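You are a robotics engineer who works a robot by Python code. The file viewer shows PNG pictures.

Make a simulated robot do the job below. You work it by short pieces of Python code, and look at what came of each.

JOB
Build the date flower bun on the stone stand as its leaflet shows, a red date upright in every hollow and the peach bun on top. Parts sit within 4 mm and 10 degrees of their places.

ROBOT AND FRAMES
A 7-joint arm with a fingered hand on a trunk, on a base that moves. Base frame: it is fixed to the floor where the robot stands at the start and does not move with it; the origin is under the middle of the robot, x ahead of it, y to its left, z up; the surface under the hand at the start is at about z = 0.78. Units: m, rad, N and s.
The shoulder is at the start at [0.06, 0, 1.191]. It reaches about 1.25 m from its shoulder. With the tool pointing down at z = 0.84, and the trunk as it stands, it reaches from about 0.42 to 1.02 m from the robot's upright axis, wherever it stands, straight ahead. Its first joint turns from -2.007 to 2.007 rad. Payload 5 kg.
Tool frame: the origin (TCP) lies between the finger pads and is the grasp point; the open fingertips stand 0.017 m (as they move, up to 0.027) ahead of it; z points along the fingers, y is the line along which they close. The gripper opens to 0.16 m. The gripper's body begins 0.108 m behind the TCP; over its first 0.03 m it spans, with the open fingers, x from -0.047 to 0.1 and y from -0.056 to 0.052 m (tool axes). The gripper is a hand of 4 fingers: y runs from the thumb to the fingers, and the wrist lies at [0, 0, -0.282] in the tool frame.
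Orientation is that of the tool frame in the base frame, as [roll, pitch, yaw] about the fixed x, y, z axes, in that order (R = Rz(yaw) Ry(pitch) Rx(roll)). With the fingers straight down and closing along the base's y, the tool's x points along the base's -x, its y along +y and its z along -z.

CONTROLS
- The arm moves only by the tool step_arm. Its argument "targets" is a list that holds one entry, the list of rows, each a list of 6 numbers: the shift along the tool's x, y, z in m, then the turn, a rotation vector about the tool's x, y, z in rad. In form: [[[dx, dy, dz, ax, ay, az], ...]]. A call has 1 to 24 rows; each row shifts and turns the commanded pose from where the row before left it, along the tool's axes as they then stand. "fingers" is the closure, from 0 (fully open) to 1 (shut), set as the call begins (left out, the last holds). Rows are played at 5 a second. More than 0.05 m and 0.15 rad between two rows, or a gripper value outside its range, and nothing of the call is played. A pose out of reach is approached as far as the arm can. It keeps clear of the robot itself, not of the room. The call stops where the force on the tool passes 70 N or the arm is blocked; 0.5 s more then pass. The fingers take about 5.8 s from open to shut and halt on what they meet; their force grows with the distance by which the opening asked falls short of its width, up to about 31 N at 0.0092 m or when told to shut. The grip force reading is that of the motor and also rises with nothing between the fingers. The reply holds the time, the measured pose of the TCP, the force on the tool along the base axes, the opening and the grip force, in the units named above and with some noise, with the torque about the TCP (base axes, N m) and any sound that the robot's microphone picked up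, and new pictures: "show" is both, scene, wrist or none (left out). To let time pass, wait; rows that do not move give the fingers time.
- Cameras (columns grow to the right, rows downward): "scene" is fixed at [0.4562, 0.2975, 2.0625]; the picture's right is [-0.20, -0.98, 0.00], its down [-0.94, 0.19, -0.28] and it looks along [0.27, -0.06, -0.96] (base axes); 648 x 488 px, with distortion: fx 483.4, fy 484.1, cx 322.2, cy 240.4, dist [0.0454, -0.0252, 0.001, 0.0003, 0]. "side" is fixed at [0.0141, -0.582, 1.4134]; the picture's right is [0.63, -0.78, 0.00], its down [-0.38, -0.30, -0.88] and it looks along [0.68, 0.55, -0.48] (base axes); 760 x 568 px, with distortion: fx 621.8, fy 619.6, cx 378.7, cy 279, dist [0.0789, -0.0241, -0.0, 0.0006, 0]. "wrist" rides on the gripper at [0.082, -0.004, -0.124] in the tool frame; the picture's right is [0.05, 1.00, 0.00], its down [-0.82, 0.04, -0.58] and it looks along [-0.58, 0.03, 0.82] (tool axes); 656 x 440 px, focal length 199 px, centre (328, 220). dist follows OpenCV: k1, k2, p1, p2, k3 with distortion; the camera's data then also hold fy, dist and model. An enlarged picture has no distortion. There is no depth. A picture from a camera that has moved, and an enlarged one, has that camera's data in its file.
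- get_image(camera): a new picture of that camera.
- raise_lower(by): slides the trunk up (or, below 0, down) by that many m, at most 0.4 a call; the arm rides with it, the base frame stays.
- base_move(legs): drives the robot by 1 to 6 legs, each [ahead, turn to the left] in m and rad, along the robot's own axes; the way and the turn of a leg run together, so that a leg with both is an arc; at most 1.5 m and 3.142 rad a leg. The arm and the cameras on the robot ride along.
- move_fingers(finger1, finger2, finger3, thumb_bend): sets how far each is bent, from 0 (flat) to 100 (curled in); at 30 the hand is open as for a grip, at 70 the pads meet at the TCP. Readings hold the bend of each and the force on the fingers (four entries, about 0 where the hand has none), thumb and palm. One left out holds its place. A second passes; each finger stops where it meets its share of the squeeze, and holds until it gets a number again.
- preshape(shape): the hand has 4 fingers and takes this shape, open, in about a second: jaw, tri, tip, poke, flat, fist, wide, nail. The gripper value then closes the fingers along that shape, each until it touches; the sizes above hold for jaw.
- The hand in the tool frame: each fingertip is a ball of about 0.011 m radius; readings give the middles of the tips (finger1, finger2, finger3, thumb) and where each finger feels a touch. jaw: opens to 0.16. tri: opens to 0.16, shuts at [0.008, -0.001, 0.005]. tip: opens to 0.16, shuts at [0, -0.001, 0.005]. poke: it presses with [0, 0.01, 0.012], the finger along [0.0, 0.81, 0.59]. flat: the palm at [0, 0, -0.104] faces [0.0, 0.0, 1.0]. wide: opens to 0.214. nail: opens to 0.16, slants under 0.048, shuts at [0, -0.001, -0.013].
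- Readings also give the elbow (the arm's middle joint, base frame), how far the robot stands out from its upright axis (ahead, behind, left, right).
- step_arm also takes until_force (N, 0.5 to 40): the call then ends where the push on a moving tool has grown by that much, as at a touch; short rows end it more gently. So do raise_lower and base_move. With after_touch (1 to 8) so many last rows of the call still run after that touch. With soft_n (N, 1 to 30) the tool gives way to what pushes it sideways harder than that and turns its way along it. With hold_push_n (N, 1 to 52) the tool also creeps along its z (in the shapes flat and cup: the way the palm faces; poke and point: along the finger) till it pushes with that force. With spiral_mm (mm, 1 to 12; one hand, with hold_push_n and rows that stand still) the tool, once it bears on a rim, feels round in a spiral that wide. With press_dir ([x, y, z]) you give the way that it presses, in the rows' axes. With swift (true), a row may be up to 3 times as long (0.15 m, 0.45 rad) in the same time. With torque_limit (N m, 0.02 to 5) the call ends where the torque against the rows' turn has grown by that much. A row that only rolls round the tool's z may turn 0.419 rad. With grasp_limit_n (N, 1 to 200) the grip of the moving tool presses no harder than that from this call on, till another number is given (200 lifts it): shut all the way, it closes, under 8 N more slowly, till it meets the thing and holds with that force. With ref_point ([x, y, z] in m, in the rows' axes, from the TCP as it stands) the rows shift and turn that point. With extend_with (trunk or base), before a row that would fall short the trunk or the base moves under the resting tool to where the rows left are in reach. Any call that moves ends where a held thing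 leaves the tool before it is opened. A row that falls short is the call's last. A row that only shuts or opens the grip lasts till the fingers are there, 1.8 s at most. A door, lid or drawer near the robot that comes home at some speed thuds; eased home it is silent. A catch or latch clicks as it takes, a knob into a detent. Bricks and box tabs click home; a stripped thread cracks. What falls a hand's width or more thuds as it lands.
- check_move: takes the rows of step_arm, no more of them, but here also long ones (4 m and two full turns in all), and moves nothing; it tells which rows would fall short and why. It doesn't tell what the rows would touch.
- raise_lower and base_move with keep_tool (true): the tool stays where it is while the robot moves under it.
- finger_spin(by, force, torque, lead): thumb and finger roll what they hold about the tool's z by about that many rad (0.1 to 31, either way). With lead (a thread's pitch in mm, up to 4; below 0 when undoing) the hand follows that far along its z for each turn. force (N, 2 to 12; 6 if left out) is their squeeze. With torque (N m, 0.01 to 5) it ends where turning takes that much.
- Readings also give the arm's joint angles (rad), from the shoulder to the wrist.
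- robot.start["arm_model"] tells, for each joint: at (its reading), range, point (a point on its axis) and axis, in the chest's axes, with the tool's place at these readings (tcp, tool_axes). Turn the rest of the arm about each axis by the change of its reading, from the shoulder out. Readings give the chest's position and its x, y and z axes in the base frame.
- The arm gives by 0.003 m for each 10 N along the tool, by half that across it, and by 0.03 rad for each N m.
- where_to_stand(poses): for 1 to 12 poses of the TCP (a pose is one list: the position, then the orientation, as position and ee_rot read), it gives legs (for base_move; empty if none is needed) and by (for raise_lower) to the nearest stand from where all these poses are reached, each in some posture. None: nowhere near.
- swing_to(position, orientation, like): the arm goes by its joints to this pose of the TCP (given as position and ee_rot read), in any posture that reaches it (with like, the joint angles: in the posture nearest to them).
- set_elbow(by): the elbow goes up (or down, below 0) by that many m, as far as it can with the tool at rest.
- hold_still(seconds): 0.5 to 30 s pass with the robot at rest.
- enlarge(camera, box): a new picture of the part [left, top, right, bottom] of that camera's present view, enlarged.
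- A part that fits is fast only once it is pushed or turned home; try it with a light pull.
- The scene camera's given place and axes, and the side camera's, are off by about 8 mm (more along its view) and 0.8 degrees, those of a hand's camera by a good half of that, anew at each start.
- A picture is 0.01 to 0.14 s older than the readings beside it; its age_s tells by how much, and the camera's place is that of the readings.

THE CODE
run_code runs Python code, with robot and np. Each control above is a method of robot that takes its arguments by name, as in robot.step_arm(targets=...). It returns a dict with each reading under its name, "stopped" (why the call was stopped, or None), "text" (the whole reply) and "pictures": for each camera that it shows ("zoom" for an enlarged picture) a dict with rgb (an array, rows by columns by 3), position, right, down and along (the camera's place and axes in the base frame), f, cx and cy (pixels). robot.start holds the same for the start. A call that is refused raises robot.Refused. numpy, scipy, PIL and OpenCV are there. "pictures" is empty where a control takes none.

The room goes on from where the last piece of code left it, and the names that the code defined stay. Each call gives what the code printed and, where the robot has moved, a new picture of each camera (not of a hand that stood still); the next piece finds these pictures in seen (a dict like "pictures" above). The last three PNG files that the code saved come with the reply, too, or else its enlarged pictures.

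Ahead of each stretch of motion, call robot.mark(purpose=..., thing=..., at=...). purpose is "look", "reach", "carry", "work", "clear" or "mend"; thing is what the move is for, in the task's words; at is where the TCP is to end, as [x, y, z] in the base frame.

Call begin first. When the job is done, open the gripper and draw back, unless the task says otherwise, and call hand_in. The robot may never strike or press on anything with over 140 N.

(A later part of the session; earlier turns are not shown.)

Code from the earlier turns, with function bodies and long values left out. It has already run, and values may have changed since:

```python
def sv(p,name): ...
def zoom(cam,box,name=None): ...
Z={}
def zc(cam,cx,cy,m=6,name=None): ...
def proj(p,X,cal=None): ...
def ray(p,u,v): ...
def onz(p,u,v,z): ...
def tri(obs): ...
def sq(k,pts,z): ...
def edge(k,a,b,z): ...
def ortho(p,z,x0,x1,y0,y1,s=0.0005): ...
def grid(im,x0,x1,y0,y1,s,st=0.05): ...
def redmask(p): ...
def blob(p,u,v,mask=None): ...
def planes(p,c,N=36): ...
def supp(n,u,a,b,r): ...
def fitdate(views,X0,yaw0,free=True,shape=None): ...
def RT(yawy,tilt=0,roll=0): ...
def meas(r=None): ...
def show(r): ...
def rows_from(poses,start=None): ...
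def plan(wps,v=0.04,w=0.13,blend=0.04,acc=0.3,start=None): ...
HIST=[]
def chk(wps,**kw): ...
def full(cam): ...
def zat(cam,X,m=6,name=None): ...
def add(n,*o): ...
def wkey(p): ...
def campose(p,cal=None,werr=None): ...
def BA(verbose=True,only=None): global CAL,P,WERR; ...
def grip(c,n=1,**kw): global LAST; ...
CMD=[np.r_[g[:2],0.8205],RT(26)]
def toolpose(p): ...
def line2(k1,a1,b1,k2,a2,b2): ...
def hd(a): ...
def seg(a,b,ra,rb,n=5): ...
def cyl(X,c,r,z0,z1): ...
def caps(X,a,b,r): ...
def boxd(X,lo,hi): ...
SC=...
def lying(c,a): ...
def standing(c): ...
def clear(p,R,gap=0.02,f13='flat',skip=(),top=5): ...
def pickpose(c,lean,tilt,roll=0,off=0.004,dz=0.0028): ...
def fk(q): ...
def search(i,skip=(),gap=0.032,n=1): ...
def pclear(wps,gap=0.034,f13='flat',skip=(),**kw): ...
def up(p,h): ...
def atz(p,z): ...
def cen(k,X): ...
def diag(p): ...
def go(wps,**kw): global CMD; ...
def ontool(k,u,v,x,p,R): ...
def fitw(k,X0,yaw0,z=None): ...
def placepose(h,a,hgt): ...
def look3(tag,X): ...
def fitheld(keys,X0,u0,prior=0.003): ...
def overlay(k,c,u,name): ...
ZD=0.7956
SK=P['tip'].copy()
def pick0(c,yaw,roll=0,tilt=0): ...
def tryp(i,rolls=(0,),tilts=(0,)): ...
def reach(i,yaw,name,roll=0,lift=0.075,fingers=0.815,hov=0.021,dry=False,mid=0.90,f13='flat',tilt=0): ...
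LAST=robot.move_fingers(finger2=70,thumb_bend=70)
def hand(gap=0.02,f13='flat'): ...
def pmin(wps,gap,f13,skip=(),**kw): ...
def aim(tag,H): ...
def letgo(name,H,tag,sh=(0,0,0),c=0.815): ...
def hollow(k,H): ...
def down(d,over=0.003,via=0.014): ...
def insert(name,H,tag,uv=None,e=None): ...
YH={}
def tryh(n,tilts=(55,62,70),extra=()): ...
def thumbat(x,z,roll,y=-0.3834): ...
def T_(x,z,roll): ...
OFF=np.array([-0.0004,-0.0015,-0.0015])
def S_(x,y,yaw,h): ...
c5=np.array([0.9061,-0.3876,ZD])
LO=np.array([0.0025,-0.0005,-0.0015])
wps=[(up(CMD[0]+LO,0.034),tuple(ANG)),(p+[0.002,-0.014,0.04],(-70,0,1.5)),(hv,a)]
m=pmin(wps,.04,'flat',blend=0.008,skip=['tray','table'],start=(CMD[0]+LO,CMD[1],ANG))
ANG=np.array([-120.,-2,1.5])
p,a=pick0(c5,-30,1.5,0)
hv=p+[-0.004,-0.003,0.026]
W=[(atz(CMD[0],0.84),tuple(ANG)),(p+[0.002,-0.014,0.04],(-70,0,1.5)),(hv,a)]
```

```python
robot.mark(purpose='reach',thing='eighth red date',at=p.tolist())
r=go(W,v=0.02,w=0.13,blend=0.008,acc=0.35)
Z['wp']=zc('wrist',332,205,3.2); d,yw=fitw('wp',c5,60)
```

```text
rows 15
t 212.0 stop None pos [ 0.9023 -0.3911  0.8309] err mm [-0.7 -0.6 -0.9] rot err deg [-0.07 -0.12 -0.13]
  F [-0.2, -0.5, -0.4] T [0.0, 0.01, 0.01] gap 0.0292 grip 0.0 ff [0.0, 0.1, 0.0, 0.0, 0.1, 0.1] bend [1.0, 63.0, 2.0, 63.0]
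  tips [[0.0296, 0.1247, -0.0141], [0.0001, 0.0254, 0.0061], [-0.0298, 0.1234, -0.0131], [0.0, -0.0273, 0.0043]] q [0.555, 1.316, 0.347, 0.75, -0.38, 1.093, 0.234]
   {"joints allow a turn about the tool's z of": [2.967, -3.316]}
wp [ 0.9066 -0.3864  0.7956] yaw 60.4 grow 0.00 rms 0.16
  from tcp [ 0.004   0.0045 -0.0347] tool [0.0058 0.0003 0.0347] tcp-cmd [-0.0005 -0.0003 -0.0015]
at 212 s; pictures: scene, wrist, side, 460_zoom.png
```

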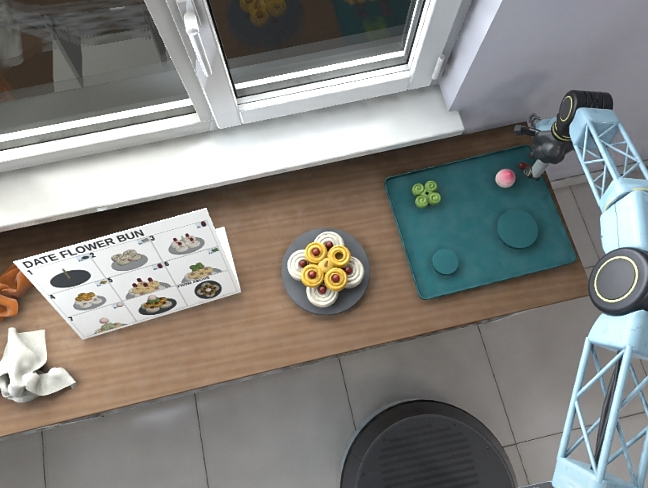

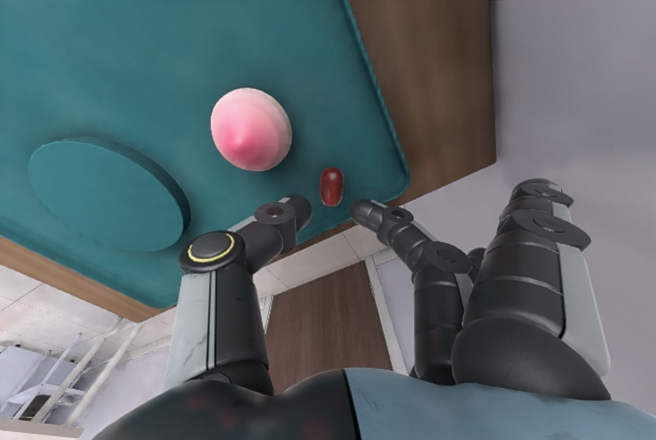

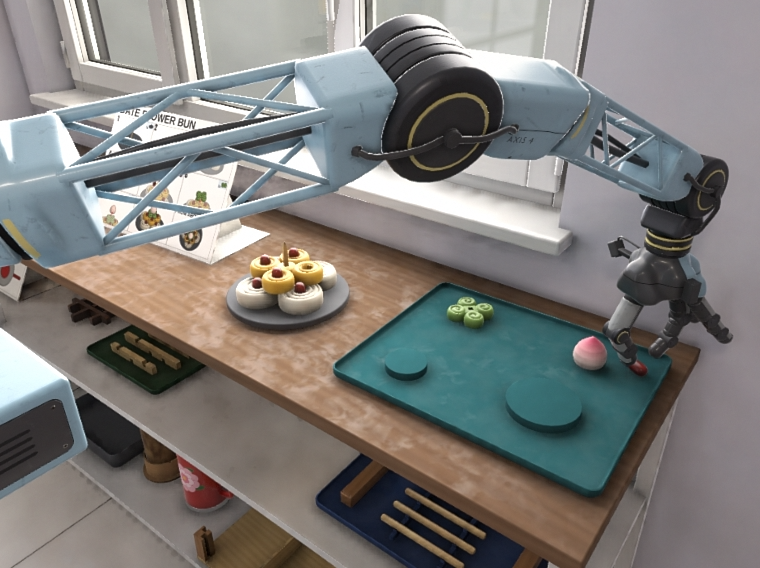

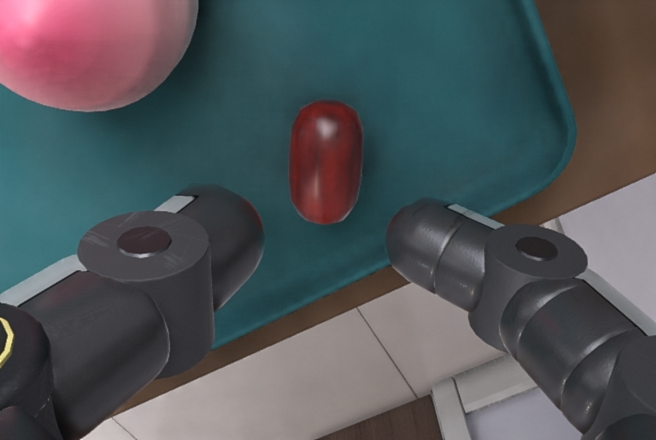

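```python
ok=down(d); print(ok, CMD[0], LAST['position'])
if LAST['position'][2]<0.8075:
    grip(0.96,grasp_limit_n=5,hold_push_n=3)
    Z['wg']=zc('wrist',332,215,4)
```

```text
time_s: 214.2
position: [0.9063, -0.3863, 0.8053]
ee_rot: [3.115, 0.0, 1.046]
wrist_force: [-0.5, -0.4, 0.3]
wrist_torque: [0.01, 0.01, -0.01]
finger_gap: 0.0292
grip_force: 0.1
shape: tip
bend: [1.0, 63.0, 2.0, 63.0]
finger forces: [0.1, 0.1, 0.1, 0.1, 0.8, 0.0]
fingertips: [[0.0296, 0.1247, -0.0141], [0.0001, 0.0254, 0.0061], [-0.0298, 0.1234, -0.0131], [0.0002, -0.0272, 0.0035]]
touch: [-, -, -, [0.0006, -0.0315, 0.0191]]
joint angles: [0.539, 1.358, 0.339, 0.719, -0.379, 1.082, 0.236]
elbow: [0.4939, -0.2411, 1.2581]
joints allow a turn about the tool's z of: [2.967, -3.316]
trunk travel left (down, up): [-0.546, 0.444]
robot x, y, heading: [0.0004, -0.0018, -0.003]
stands out: [1.048, 0.31, 0.35, 0.49]
chest position: [-0.0001, -0.0004, 1.1916]
chest axes: [[1.0, 0.0, -0.0001], [0.0, 1.0, 0.0001], [0.0001, -0.0001, 1.0]]
stopped in row 7: the force on the tool changed by as much as was asked; the commanded pose now lies on the row's line, as far along as the tool got
left to go [ 0.   0.  -3.9]
True [ 0.9079 -0.3857  0.8068] [0.9063, -0.3863, 0.8053]
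t 216.1 stop None pos [ 0.9061 -0.3853  0.804 ] err mm [-1.8  0.4 -2.8] rot err deg [-0.01 -0.02 -0.07]
  F [-0.4, 0.8, 2.6] T [0.02, 0.06, -0.03] gap 0.0189 grip 4.6 ff [0.1, 3.4, 0.0, 0.0, 6.1, 0.0] bend [23.0, 67.0, 17.0, 65.0]
  tips [[0.0295, 0.1005, 0.0021], [-0.0004, 0.0174, 0.0057], [-0.0298, 0.1057, -0.0008], [-0.0002, -0.0207, 0.0032]] q [0.539, 1.36, 0.339, 0.716, -0.379, 1.084, 0.234]
   {'touch': [None, [0.0005, 0.0096, 0.0077], None, [-0.0001, -0.0159, 0.0121]], "joints allow a turn about the tool's z of": [2.967, -3.316]}
at 216 s; pictures: scene, wrist, side, 464_zoom.png
```

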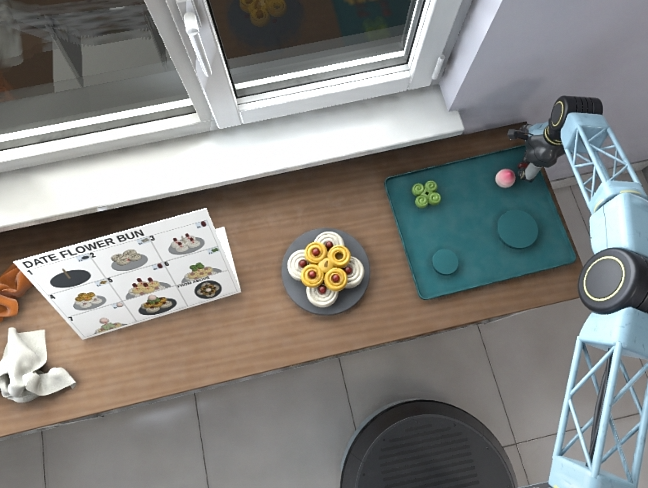

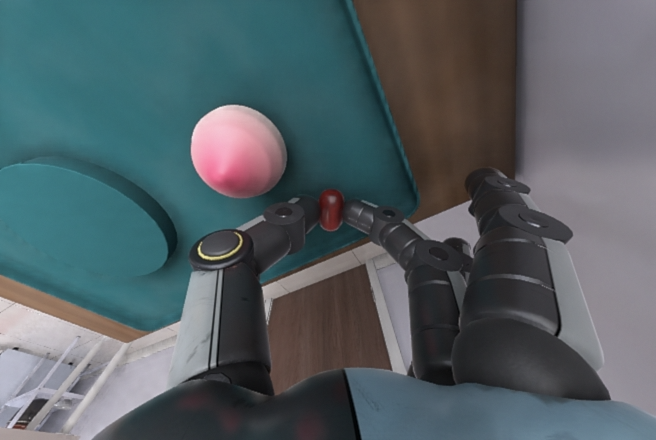

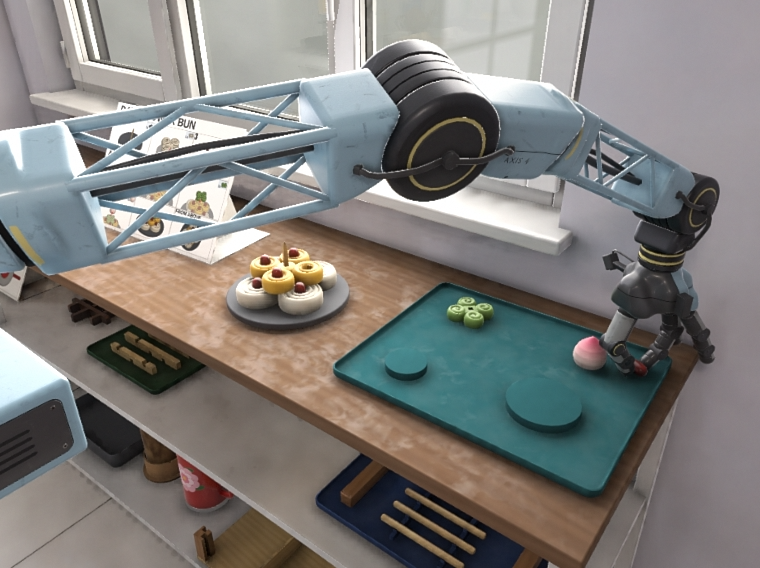

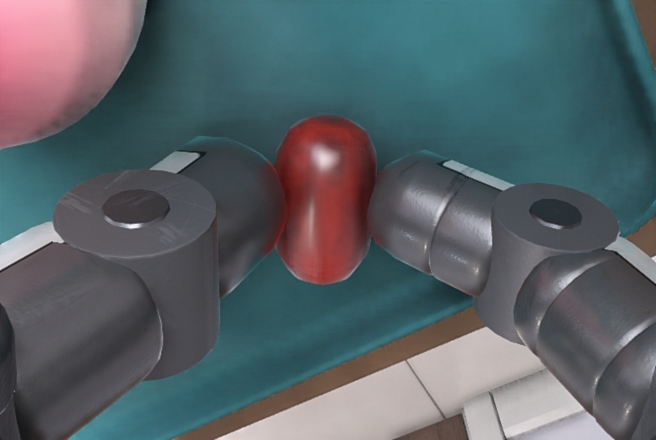

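```python
d,yw=fitw('wg',[0.906,-0.3855,ZD],60)
q_,R_=toolpose(Z['wg']); CT=R_.T@d; UT=CMD[1].T@hd(yw); print(CT,UT)
SC.pop('d5',None); SC.pop('lean',None)
H=YH[-65]; print(H)
for a in [(-5,-78,0),(-10,-78,0),(-20,-78,0),(0,-78,0),(10,-78,0),(-10,-82,0),(0,-82,0),(25,-78,0)]:
    pp=placepose(H,a,-0.003)
    print(a,np.round(RT(*a)@UT,2),np.round(RT(*a)[:,2],2),clear(pp,RT(*a),0.03,'flat',top=4))
```

```text
wg [ 0.9037 -0.3875  0.7956] yaw 56.1 grow 0.70 rms 1.02
  from tcp [-0.0019 -0.0015 -0.0091] tool [-0.0023 -0.0011  0.009 ] tcp-cmd [-0.0023 -0.0003 -0.0021]
[-0.0023 -0.0011  0.009 ] [0.9976 0.0687 0.0018]
[0.7375 0.1897 0.855 ]
(-5, -78, 0) [0.09 0.2  0.98] [ 0.09  0.97 -0.21] [(5.6, 'thtip', 'yel2'), (6.4, 'f2tip', 'yel2'), (8.2, 'th', 'yel2'), (8.6, 'f2', 'yel2')]
(-10, -78, 0) [0.1  0.19 0.98] [ 0.17  0.96 -0.21] [(5.6, 'thtip', 'yel2'), (6.4, 'f2tip', 'yel2'), (8.2, 'th', 'yel2'), (8.6, 'f2', 'yel2')]
(-20, -78, 0) [0.14 0.17 0.98] [ 0.33  0.92 -0.21] [(5.6, 'thtip', 'yel2'), (6.4, 'f2tip', 'yel2'), (7.6, 'th', 'yel2'), (8.6, 'f2', 'yel2')]
(0, -78, 0) [0.07 0.21 0.98] [ 0.    0.98 -0.21] [(5.6, 'thtip', 'yel2'), (6.4, 'f2tip', 'yel2'), (8.2, 'th', 'yel2'), (8.6, 'f2', 'yel2')]
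(10, -78, 0) [0.03 0.22 0.98] [-0.17  0.96 -0.21] [(5.6, 'thtip', 'yel2'), (6.4, 'f2tip', 'yel2'), (8.2, 'th', 'yel2'), (8.6, 'f2', 'yel2')]
(-10, -82, 0) [0.09 0.13 0.99] [ 0.17  0.98 -0.14] [(5.4, 'thtip', 'yel2'), (6.3, 'f2tip', 'yel2'), (7.3, 'th', 'yel2'), (8.1, 'f2', 'yel2')]
(0, -82, 0) [0.07 0.14 0.99] [ 0.    0.99 -0.14] [(5.4, 'thtip', 'yel2'), (6.3, 'f2tip', 'yel2'), (7.3, 'th', 'yel2'), (8.1, 'f2', 'yel2')]
(25, -78, 0) [-0.03  0.22  0.98] [-0.41  0.89 -0.21] [(5.6, 'thtip', 'yel2'), (6.4, 'f2tip', 'yel2'), (8.2, 'th', 'yel2'), (8.6, 'f2', 'yel2')]
at 216 s; pictures: none, as the robot has not moved
```

```python
CT=R_.T@(onz(Z['wg'],326,199,ZD)-q_); UT=CMD[1].T@hd(60.4); print(CT,UT)
a=(-10,-79,0); pp=placepose(H,a,0.015)-OFF
print(clear(placepose(H,a,-0.003),RT(*a),0.03,'flat',top=16))
p0=CMD[0].copy()
W=[(atz(p0+[-0.004,0,0],0.86),tuple(ANG)),(atz(p0+[-0.02,0.01,0],0.905),(-28,-5,1)),(np.array([0.76,-0.15,0.95]),(-18,-40,0)),(atz(pp,0.955)+[0,-0.01,0],a),(pp,a)]
pmin(W,0.019,'27',blend=0.04); chk(W,v=0.04,w=0.13,acc=0.18)
print(list(hand().keys()))
```

```text
[-0.0011 -0.0001  0.0091] [ 1.     -0.007  -0.0002]
[(4.4, 'thtip', 'yel2'), (5.2, 'f2tip', 'yel2'), (6.9, 'f2', 'yel2'), (7.5, 'th', 'yel2'), (14.4, 'thtip', 't-155'), (16.2, 'th', 't-155'), (17.8, 'thtip', 'skewer'), (18.9, 'th', 'u-108'), (22.5, 'thtip', 'u-108'), (25.2, 'f2tip', 'u-18'), (31.0, 'f2', 'u-18'), (31.4, 'thtip', 'white'), (32.2, 'f2tip', 'white'), (32.2, 'th', 'skewer'), (32.5, 'f2', 'white'), (32.6, 'th', 'white')]
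[(15.4, 'thtip', 'skewer'), (23.9, 'thtip', 'yel2'), (24.2, 'thtip', 'peach'), (24.7, 'f2tip', 'yel2'), (25.1, 'f2', 'yel2'), (25.3, 'th', 'yel2')]
23 every row is in reach
fingertips at the last pose, as now bent (base frame): [[0.836, 0.174, 0.917], [0.754, 0.186, 0.887], [0.84, 0.159, 0.858], [0.716, 0.19, 0.887]]
['f2tip', 'thtip', 'f2', 'th', 'f1', 'f3', 'body', 'cam', 'wrist']
at 216 s; pictures: scene, wrist, side
```

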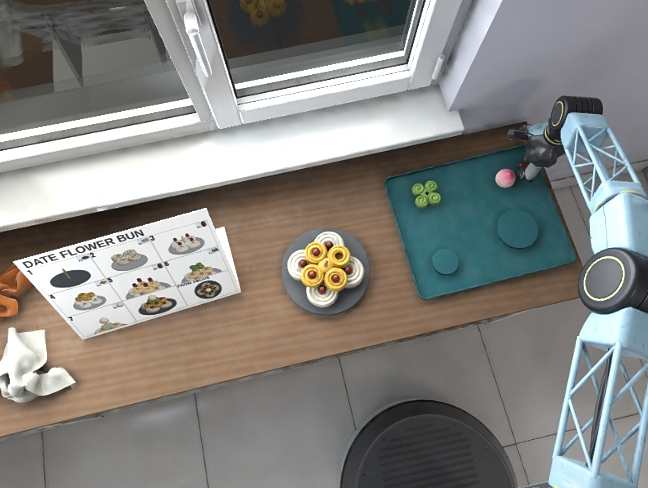

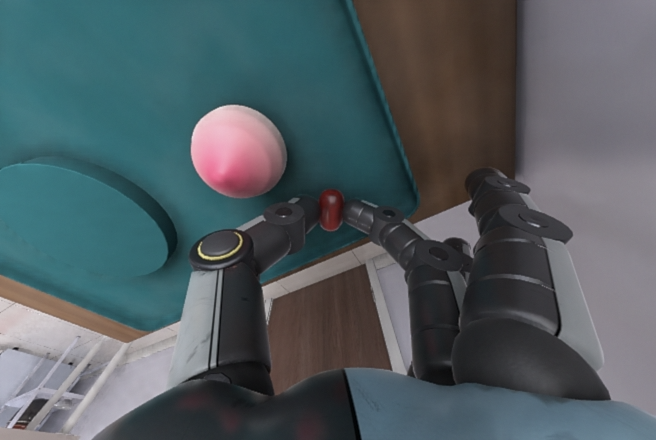

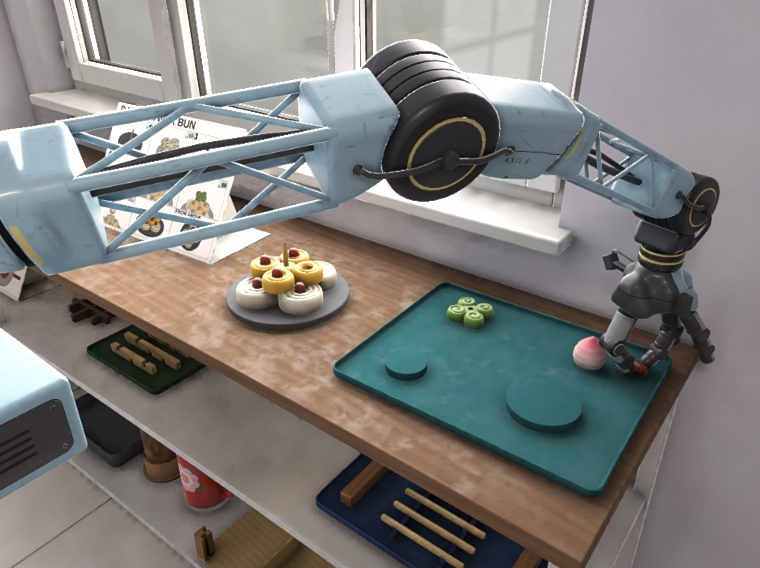

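```python
W=[(atz(p0+[-0.002,0,0],0.86),tuple(ANG)),(atz(p0+[-0.02,0.01,0],0.905),(-28,-5,1)),(np.array([0.77,-0.13,0.935]),(-18,-40,0)),(atz(pp,0.93)+[0,-0.012,0],a),(pp,a)]
m=pmin(W,0.019,'27',blend=0.04)
assert m>10
robot.mark(purpose='carry',thing='eighth red date',at=pp.tolist())
r=go(W,v=0.04,w=0.13,acc=0.18)
if not r['stopped']: aim('8a',H)
```

```text
[(15.4, 'thtip', 'skewer'), (23.9, 'thtip', 'yel2'), (24.4, 'thtip', 'peach'), (24.7, 'f2tip', 'yel2'), (25.1, 'f2', 'yel2'), (25.3, 'th', 'yel2')]
rows 23
t 221.2 stop None pos [0.7363 0.1833 0.8861] err mm [-0.4 -0.7 -5.3] rot err deg [-0.16 -0.    0.07]
  F [0.2, 0.5, -0.8] T [0.0, 0.0, 0.02] gap 0.0188 grip 5.1 ff [0.1, 3.3, 0.0, 0.0, 3.3, 0.1] bend [23.0, 67.0, 22.0, 65.0]
  tips [[0.0295, 0.1005, 0.0021], [-0.0004, 0.0174, 0.0057], [-0.0306, 0.0991, 0.0017], [-0.0002, -0.0207, 0.0032]] q [0.953, 1.67, 1.15, 1.749, 0.087, 0.553, -0.433]
   {'touch': [None, [-0.0001, 0.0088, 0.0078], None, [0.0003, -0.01, 0.0077]], "joints allow a turn about the tool's z of": [4.189, -1.047]}
tcp-cmd [-0.0013 -0.     -0.0064]
date box [262.5   2.5] [409.5 226.5] expected centre [328.0013 158.7461] hollow expected [325.2263 280.5566]
low end - hollow (by readings) [-0.0009  0.0015  0.0198]
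w [328.0013 158.7461]
s [367.687  261.7366]
c [316.616  241.4813]
at 221 s; pictures: scene, wrist, side, a.png, b.png, c.png
```

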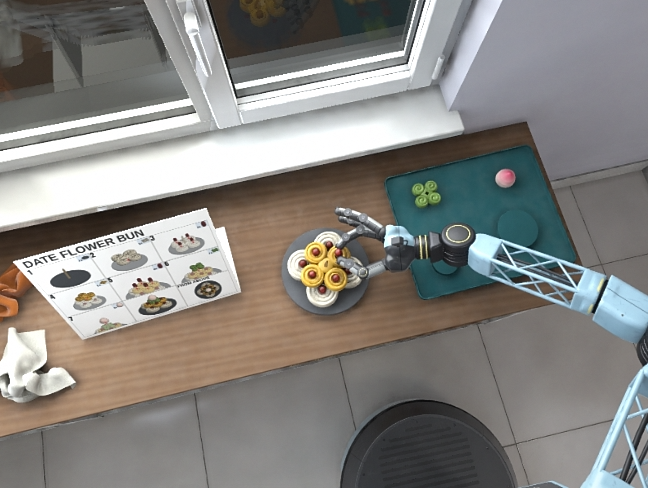

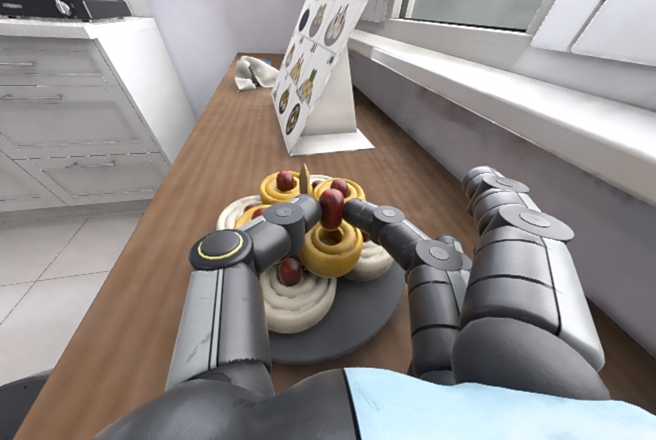

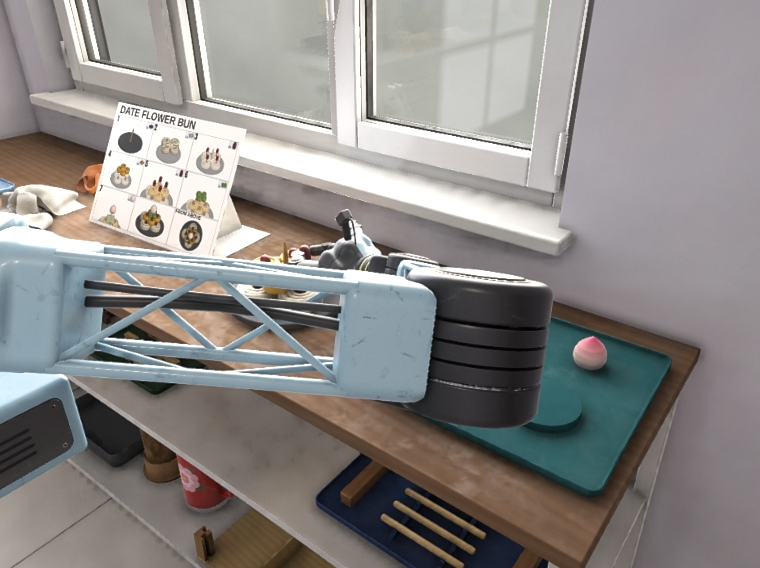

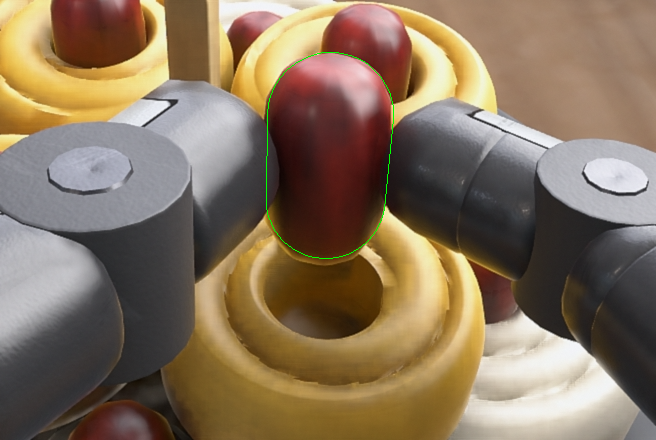

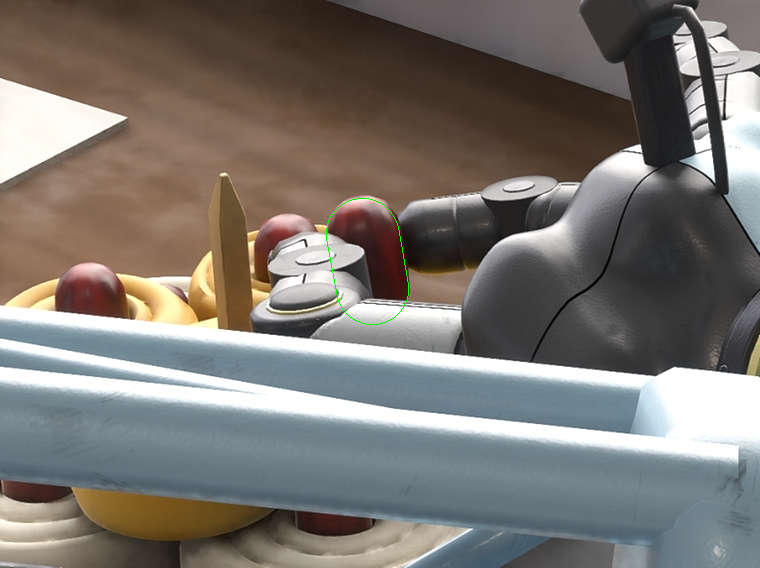

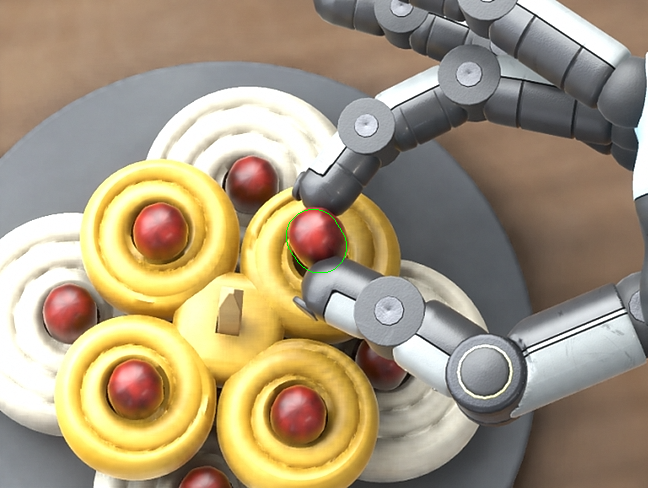

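```python
CMD[0]=CMD[0]+[0,0,-0.0042]   # the 3 N press moved the commanded pose down
ok=insert('eighth red date',H,'8a',(317.5,240)); print(ok)
look3('8b',up(H,0.01))
```

```text
off [-0.0004  0.001   0.0198]
rows 4
t 222.5 stop None pos [0.7366 0.1818 0.87  ] err mm [-0.4 -0.9 -0.4] rot err deg [-0.22 -0.01 -0.04]
  F [0.0, 1.0, -0.5] T [0.03, 0.02, 0.02] gap 0.0188 grip 5.2 ff [0.1, 3.4, 0.0, 0.0, 3.3, 0.1] bend [23.0, 67.0, 22.0, 65.0]
  tips [[0.0295, 0.1005, 0.0021], [-0.0004, 0.0174, 0.0057], [-0.0306, 0.0991, 0.0017], [-0.0002, -0.0207, 0.0032]] q [0.949, 1.691, 1.138, 1.731, 0.079, 0.559, -0.449]
   {'touch': [None, [-0.0004, 0.0097, 0.0076], None, [0.0002, -0.0095, 0.0064]], "joints allow a turn about the tool's z of": [4.189, -1.047]}
left 0.0
True
tcp-cmd [-0.0012  0.0006 -0.0012]
at 222 s; pictures: scene, wrist, side, a.png, b.png, c.png
```

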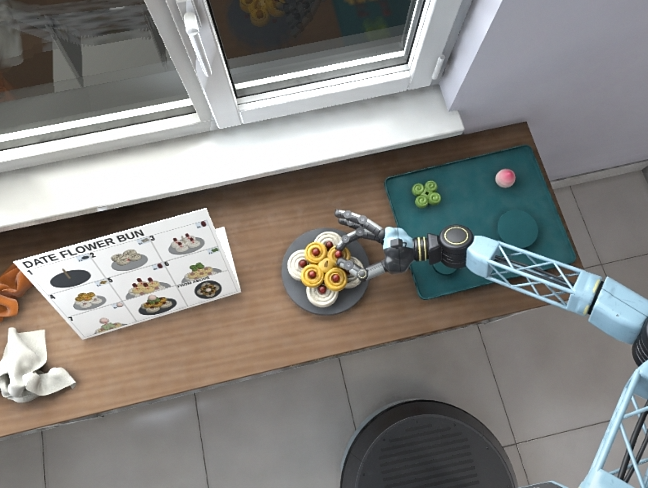

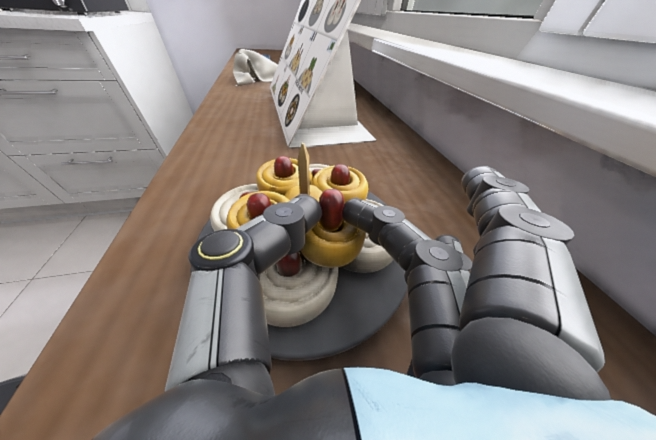

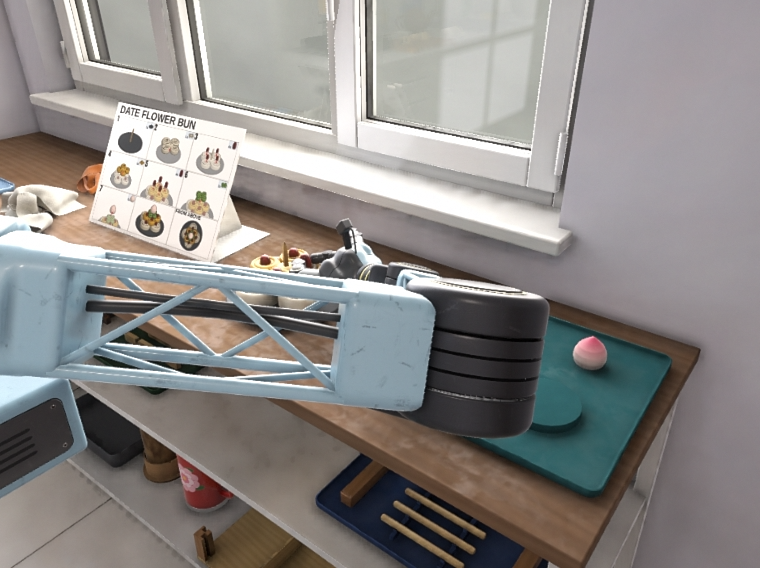

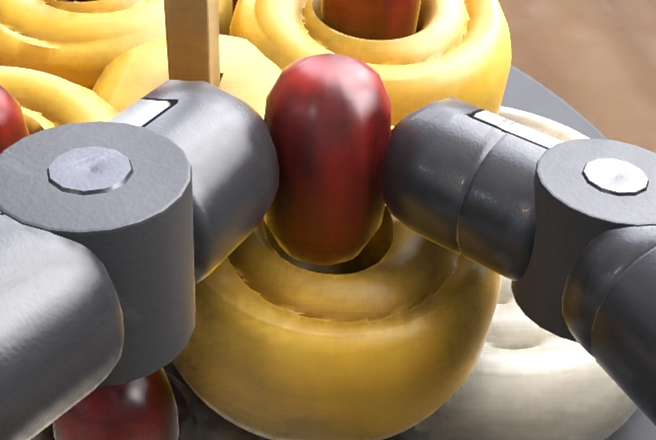

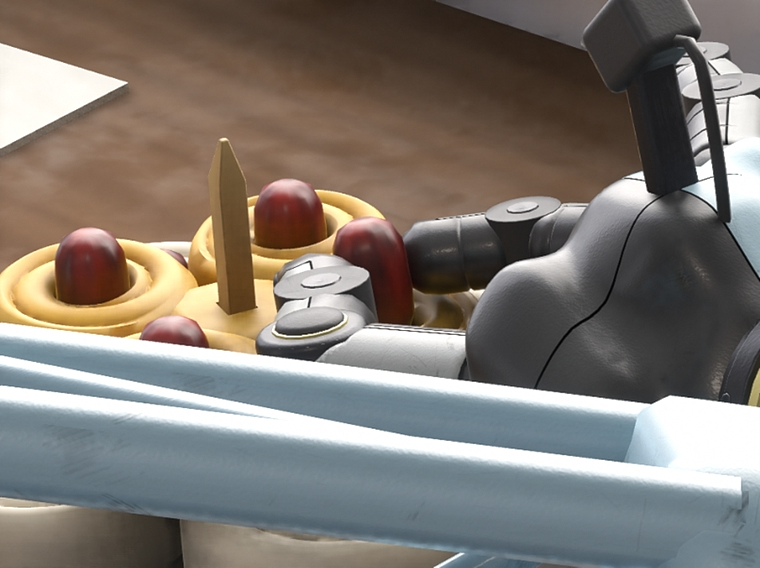

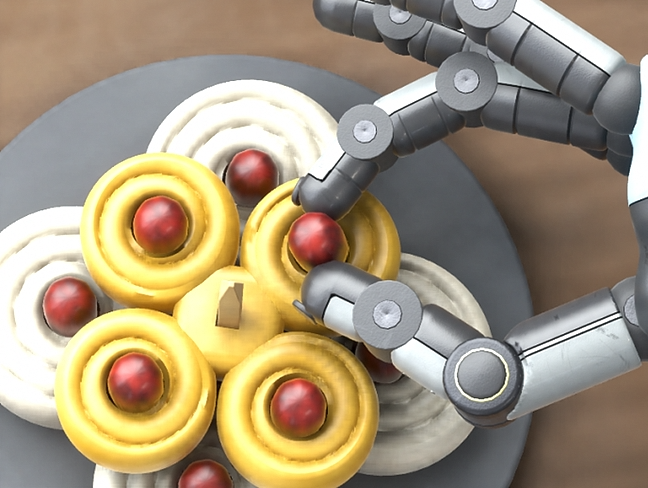

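```python
letgo('eighth red date',H,'8c',c=0.82,sh=(0,0,0.0))
```

```text
rows 5
t 224.6 stop None pos [0.7373 0.1824 0.8706] err mm [ 0.3 -0.3 -0.3] rot err deg [-0.22 -0.01 -0.04]
  F [0.4, 0.9, 0.1] T [-0.03, 0.0, 0.02] gap 0.0288 grip 0.0 ff [0.1, 0.0, 0.1, 0.0, 0.0, 0.0] bend [1.0, 63.0, 2.0, 63.0]
  tips [[0.0298, 0.1245, -0.0146], [0.0001, 0.0251, 0.0061], [-0.03, 0.1235, -0.0151], [0.0006, -0.0265, 0.0045]] q [0.948, 1.689, 1.14, 1.73, 0.08, 0.56, -0.447]
   {'mean force': [0.0, 0.1, -0.05], "joints allow a turn about the tool's z of": [4.189, -1.047]}
tcp-cmd [-0.0007 -0.0002 -0.0016]
at 225 s; pictures: scene, wrist, side, a.png, b.png, c.png
```

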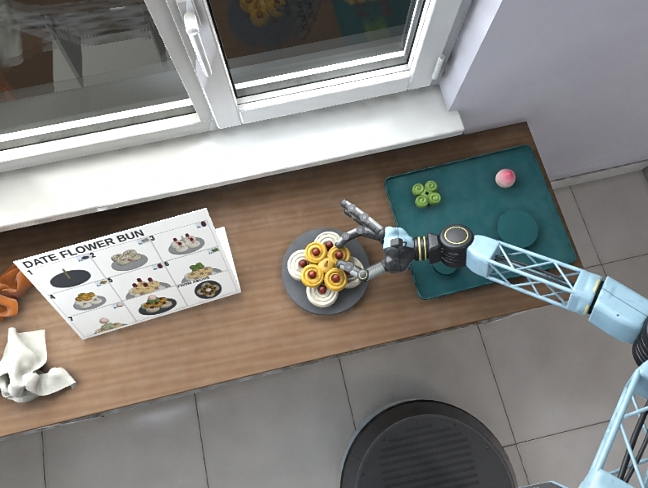

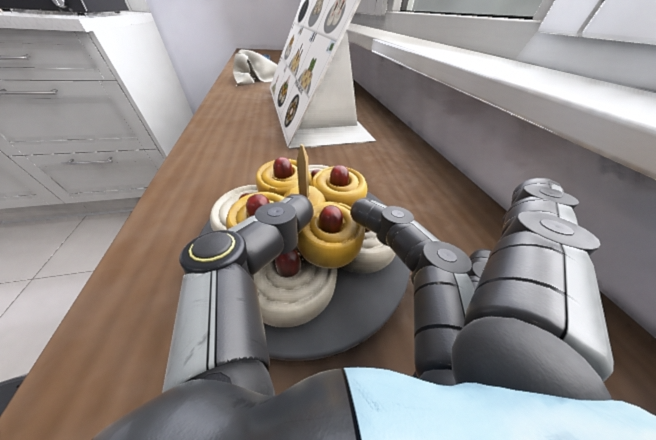

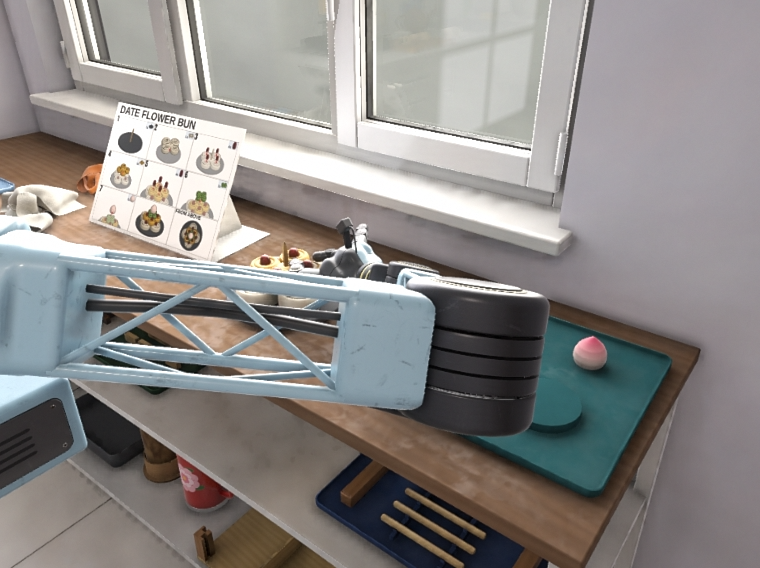

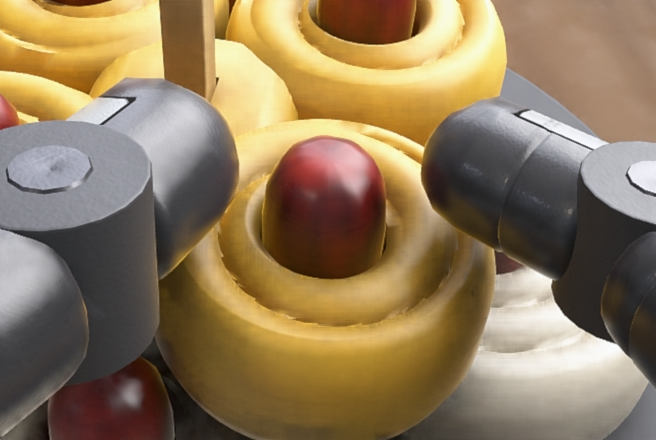

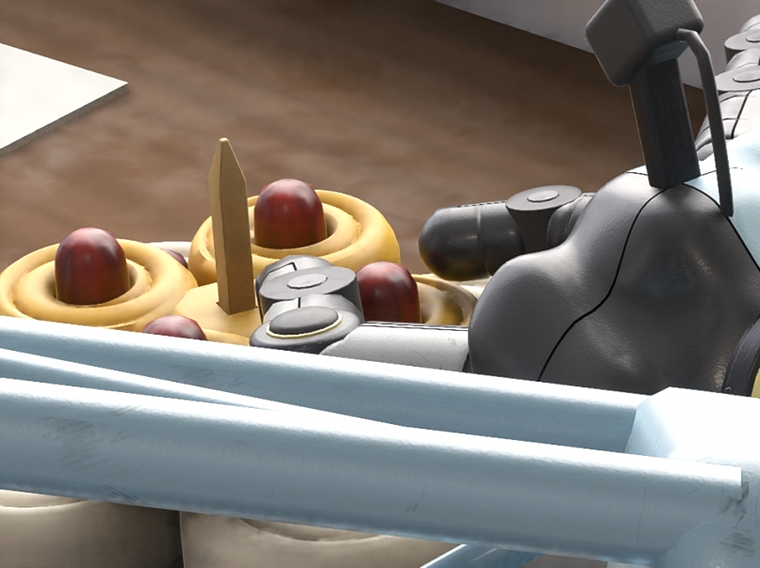

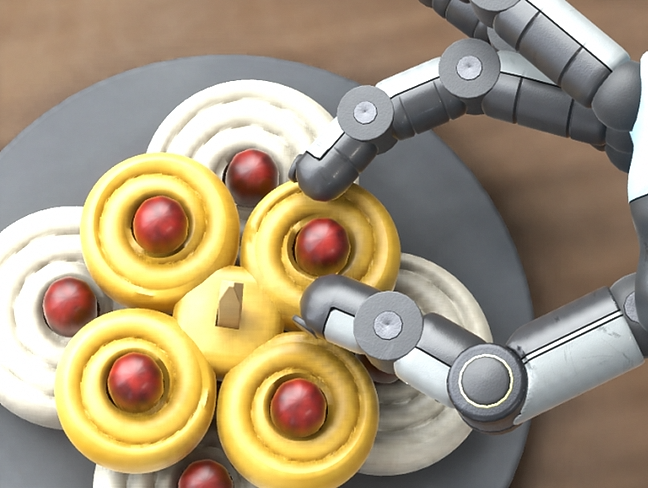

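```python
SC['t-65']=standing(H) if 'H' in globals() else None
seenk=set()
for r in HIST:
    g=r.get('finger_gap')
    if g and g>0.045:
        k=(round(g,3),r.get('shape'))
        if k not in seenk:
            seenk.add(k); print(r['time_s'],r.get('shape'),g,r['grip_force'],r['bend'],r['fingertips'],r.get('touch'))
Z['gc']=zat('scene',P['gh'],6,'a.png'); Z['pc']=zat('scene',np.array([0.8797,-0.3195,0.81]),6,'b.png'); Z['ps']=zat('side',np.array([0.8797,-0.3195,0.81]),8,'c.png')
```

```text
3.4 tip 0.1603 0.1 [2.0, 30.0, 2.0, 30.0] [[0.0304, 0.124, -0.0142], [0.0003, 0.0907, 0.0059], [-0.0302, 0.1247, -0.0133], [-0.0001, -0.0931, 0.0039]] None
5.0 tip 0.1494 0.1 [2.0, 32.0, 2.0, 33.0] [[0.0301, 0.1235, -0.0133], [-0.0006, 0.0866, 0.0056], [-0.0298, 0.1227, -0.0129], [0.0004, -0.0882, 0.0044]] None
7.3 tip 0.1188 14.2 [13.0, 41.0, 13.0, 40.0] [[0.0294, 0.1101, -0.0033], [-0.0001, 0.068, 0.0069], [-0.0295, 0.1105, -0.0031], [-0.0004, -0.0715, 0.0055]] [None, [-0.0032, 0.0625, 0.0067], None, [-0.0041, -0.0639, 0.0029]]
11.2 tip 0.1246 14.2 [27.0, 42.0, 27.0, 38.0] [[0.0299, 0.0943, 0.0049], [-0.0004, 0.0662, 0.0065], [-0.0298, 0.0932, 0.0048], [0.0003, -0.0715, 0.0055]] [None, [-0.0021, 0.0618, 0.0065], None, [-0.0019, -0.0649, 0.0052]]
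19.3 tip 0.1231 14.0 [27.0, 42.0, 27.0, 38.0] [[0.0299, 0.0943, 0.0049], [-0.0004, 0.0662, 0.0065], [-0.0298, 0.0932, 0.0048], [0.0003, -0.0715, 0.0055]] [None, [-0.0009, 0.0607, 0.0073], None, [-0.0018, -0.0657, 0.0055]]
21.0 tip 0.1584 0.0 [2.0, 31.0, 2.0, 30.0] [[0.0303, 0.1232, -0.0128], [0.0, 0.0889, 0.0056], [-0.0299, 0.1229, -0.0136], [-0.001, -0.0921, 0.0044]] None
29.8 fingers 0.1454 0.7 [0.0, 62.0, 0.0, 61.0] [[0.0299, 0.1266, -0.0171], [0.0001, 0.0272, 0.0067], [-0.0298, 0.1263, -0.0165], [0.0004, -0.0291, 0.0043]] [None, None, None, [0.0073, -0.0328, 0.0186]]
118.3 tip 0.1592 0.1 [1.0, 30.0, 1.0, 31.0] [[0.0303, 0.1234, -0.0134], [0.0006, 0.0917, 0.0057], [-0.0297, 0.1244, -0.0149], [-0.0003, -0.0914, 0.0033]] None
121.3 tip 0.1429 10.8 [12.0, 35.0, 11.0, 34.0] [[0.0302, 0.1121, -0.0039], [0.0002, 0.0794, 0.0064], [-0.0309, 0.1139, -0.0073], [0.0003, -0.0831, 0.005]] [None, [0.0016, 0.073, 0.006], None, [0.0022, -0.0729, 0.0026]]
125.8 tip 0.1425 11.0 [18.0, 35.0, 27.0, 34.0] [[0.0299, 0.1038, 0.0019], [0.0002, 0.0794, 0.0064], [-0.0299, 0.0954, 0.0052], [0.0002, -0.084, 0.0042]] [None, [0.0015, 0.0717, 0.0075], None, [0.0025, -0.0739, 0.0025]]
199.1 tip 0.0453 0.1 [2.0, 59.0, 3.0, 59.0] [[0.0302, 0.1252, -0.0155], [-0.0001, 0.0327, 0.0061], [-0.0299, 0.1219, -0.0132], [0.0, -0.0345, 0.0044]] None
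201.1 tip 0.0457 0.0 [2.0, 59.0, 3.0, 58.0] [[0.0302, 0.1252, -0.0155], [-0.0001, 0.0327, 0.0061], [-0.0299, 0.1219, -0.0132], [0.0, -0.0345, 0.0044]] [None, None, None, [-0.0075, -0.0391, 0.0185]]
at 225 s; pictures: a.png, b.png, c.png
```

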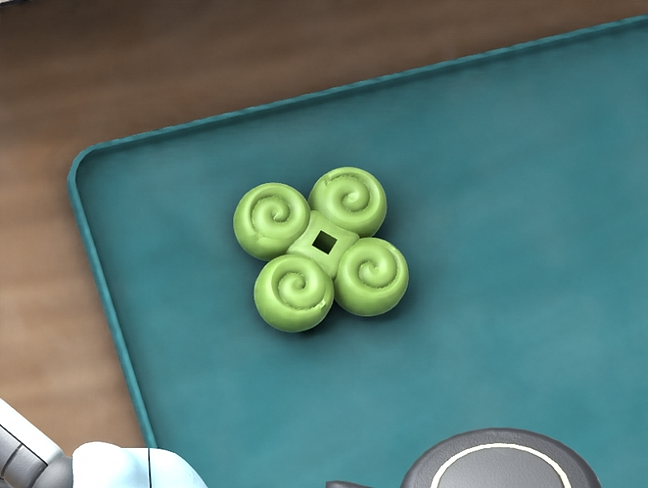

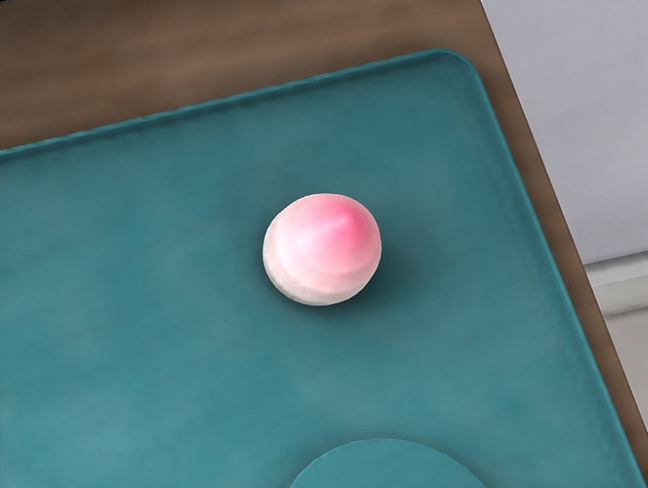

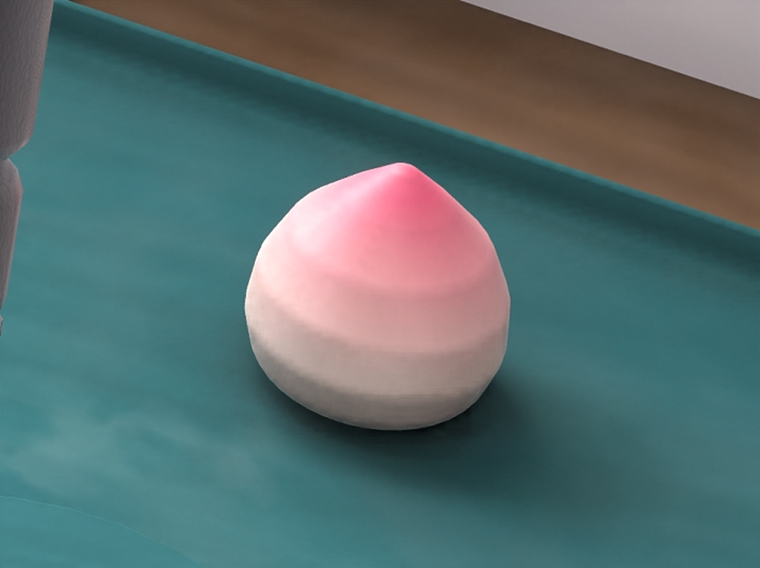

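```python
import cv2
p_=Z['gc'];im=np.asarray(p_['rgb']).astype(float)
cs=np.array([onz(p_,u,v,0.8046) for u,v in [(320,230),(337.5,238),(328.5,254.5),(311.5,246.5)]]);print(cs.mean(0),[np.degrees(np.arctan2(*(cs[i]-cs[i-1])[1::-1])) for i in range(4)])
lob=np.array([onz(p_,u,v,0.797) for u,v in [(347.5,204.5),(371.5,277),(293.5,293),(272.5,222)]]);print(lob.mean(0),[(round(np.degrees(np.arctan2(*(l-lob.mean(0))[1::-1])),1),round(np.linalg.norm(l-lob.mean(0))*1000,1)) for l in lob])
G=np.array([0.8785,-0.0929,0.8065])
for yaw in(-43,-133,47):
    for z in (0.8065,0.83,0.86,0.89):
        print(yaw,z,clear(atz(G,z),RT(yaw,0,0),0.108,'flat',skip=('green','tray','table'),top=4))
for yaw in(-19.5,-109.5,70.5):
    print(yaw,clear(np.r_[SK[:2],0.875],RT(yaw,0,0),0.089,'27',top=4),clear(np.r_[SK[:2],0.875],RT(yaw,0,0),0.11,'flat',top=2))
```

```text
[ 0.8786 -0.0928  0.8046] [np.float64(-39.58376482421238), np.float64(-127.85489122192996), np.float64(139.08686579232315), np.float64(51.49921723962132)]
[ 0.8782 -0.0928  0.797 ] [(np.float64(-42.6), np.float64(26.2)), (np.float64(-132.8), np.float64(26.6)), (np.float64(135.8), np.float64(26.1)), (np.float64(47.4), np.float64(25.9))]
-43 0.8065 [(15.2, 'f3', 'rimB'), (18.6, 'f2', 'rimB'), (20.6, 'f2tip', 'rimB'), (23.2, 'f1', 'sill')]
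-43 0.83 [(10.0, 'f1', 'sill'), (32.2, 'f2tip', 'rimB'), (34.4, 'f2', 'rimB'), (37.5, 'f3', 'rimB')]
-43 0.86 [(-4.2, 'f1', 'sill'), (33.6, 'f3', 'sill'), (37.4, 'f2', 'sill'), (46.4, 'f1', 'wall')]
-43 0.89 [(-14.6, 'f1', 'sill'), (26.3, 'f3', 'sill'), (37.5, 'f2', 'sill'), (46.4, 'f1', 'wall')]
-133 0.8065 [(15.3, 'thtip', 'rimB'), (19.4, 'th', 'rimB'), (24.0, 'cam', 'sill'), (43.1, 'thtip', 'rimL')]
-133 0.83 [(25.4, 'thtip', 'rimB'), (31.5, 'cam', 'sill'), (37.4, 'th', 'rimB'), (42.9, 'th', 'sill')]
-133 0.86 [(40.5, 'th', 'sill'), (50.4, 'thtip', 'rimB'), (51.9, 'cam', 'sill'), (64.6, 'th', 'rimB')]
-133 0.89 [(41.9, 'th', 'sill'), (53.6, 'thtip', 'sill'), (77.4, 'cam', 'sill'), (78.8, 'thtip', 'rimB')]
47 0.8065 [(14.8, 'f1', 'rimL'), (16.7, 'f2', 'rimB'), (18.7, 'f2tip', 'rimB'), (19.1, 'f1', 'rimB')]
47 0.83 [(12.7, 'f3', 'sill'), (30.8, 'f2tip', 'rimB'), (33.1, 'f2', 'rimB'), (38.2, 'f1', 'rimL')]
47 0.86 [(-0.8, 'f3', 'sill'), (40.5, 'f1', 'sill'), (41.2, 'f2', 'sill'), (51.0, 'f3', 'wall')]
47 0.89 [(-10.0, 'f3', 'sill'), (33.9, 'f1', 'sill'), (41.2, 'f2', 'sill'), (51.0, 'f3', 'wall')]
-19.5 [(1.4, 'f2tip', 'yel2'), (7.4, 'thtip', 'yel2'), (14.6, 'f2', 'yel2'), (15.0, 'thtip', 'u162')] [(7.3, 'f2tip', 'yel2'), (13.0, 'thtip', 'yel2')]
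-109.5 [(1.2, 'f2tip', 'yel2'), (7.4, 'thtip', 'yel2'), (14.4, 'f2', 'yel2'), (14.5, 'thtip', 'u72')] [(7.0, 'f2tip', 'yel2'), (13.0, 'thtip', 'yel2')]
70.5 [(1.1, 'f2tip', 'yel2'), (7.8, 'thtip', 'yel2'), (14.2, 'f2', 'yel2'), (15.0, 'thtip', 'u-108')] [(6.6, 'f2tip', 'yel2'), (13.3, 'thtip', 'yel2')]
at 225 s; pictures: none, as the robot has not moved
```

```python
aG=(-43,0,0.8); G=np.array([0.8784,-0.0928,0.8065])+0.0012*hd(-43)
hv=G-0.022*hd(47)+[0,0,0.028]-OFF
p0=CMD[0].copy()
W=[(p0+[0.002,-0.012,0.04],tuple(ANG)),(np.array([0.775,0.07,0.93]),(-20,-50,0)),(hv+[-0.03,0.012,0.04],(-43,-3,0.8)),(hv,aG)]
pmin(W[:1],0.05,'flat'); m=pmin(W[1:],0.11,'flat',start=(W[0][0],RT(*W[0][1]),np.array(W[0][1])),blend=0.03); chk(W,blend=0.03)
assert m>8
robot.mark(purpose='reach',thing='green tier',at=G.tolist())
r=go(W,v=0.035,w=0.13,blend=0.03,acc=0.25,fingers=0.32)
Z['gw']=zat('wrist',P['gh'],2.2,'a.png'); Z['gs']=zat('side',P['gh'],4,'b.png')
print(proj(Z['gw'],P['gh']),proj(Z['gs'],P['gh']))
```

```text
[(28.9, 'thtip', 'skewer'), (30.3, 'thtip', 't-155'), (31.4, 'thtip', 't-65'), (34.3, 'f2tip', 't-65'), (35.9, 'thtip', 'yel2'), (37.2, 'th', 't-155')]
[(19.2, 'f1', 'sill'), (20.6, 'f2tip', 'green'), (24.7, 'thtip', 'green'), (30.0, 'thtip', 'tray'), (30.8, 'f2tip', 'tray'), (31.6, 'f2', 'green')]
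16 every row is in reach
fingertips at the last pose, as now bent (base frame): [[0.976, -0.171, 0.853], [0.883, -0.125, 0.831], [0.935, -0.214, 0.853], [0.845, -0.09, 0.832]]
rows 17
t 228.5 stop None pos [ 0.866  -0.1064  0.8365] err mm [1.3 1.8 0.5] rot err deg [0.17 0.1  0.15]
  F [-0.2, 0.8, -0.3] T [0.01, 0.0, -0.03] gap 0.1073 grip 0.0 ff [0.0, 0.0, 0.1, 0.1, 0.1, 0.0] bend [1.0, 43.0, 2.0, 44.0]
  tips [[0.0298, 0.1245, -0.0146], [-0.0006, 0.0644, 0.0074], [-0.03, 0.1235, -0.0151], [-0.0002, -0.0667, 0.0042]] q [0.171, 1.035, 0.07, 1.312, -0.094, 0.787, 0.679]
   {"joints allow a turn about the tool's z of": [2.967, -4.189]}
[327.1091 219.9796] [380.1536 282.3269]
at 229 s; pictures: scene, wrist, side, a.png, b.png
```

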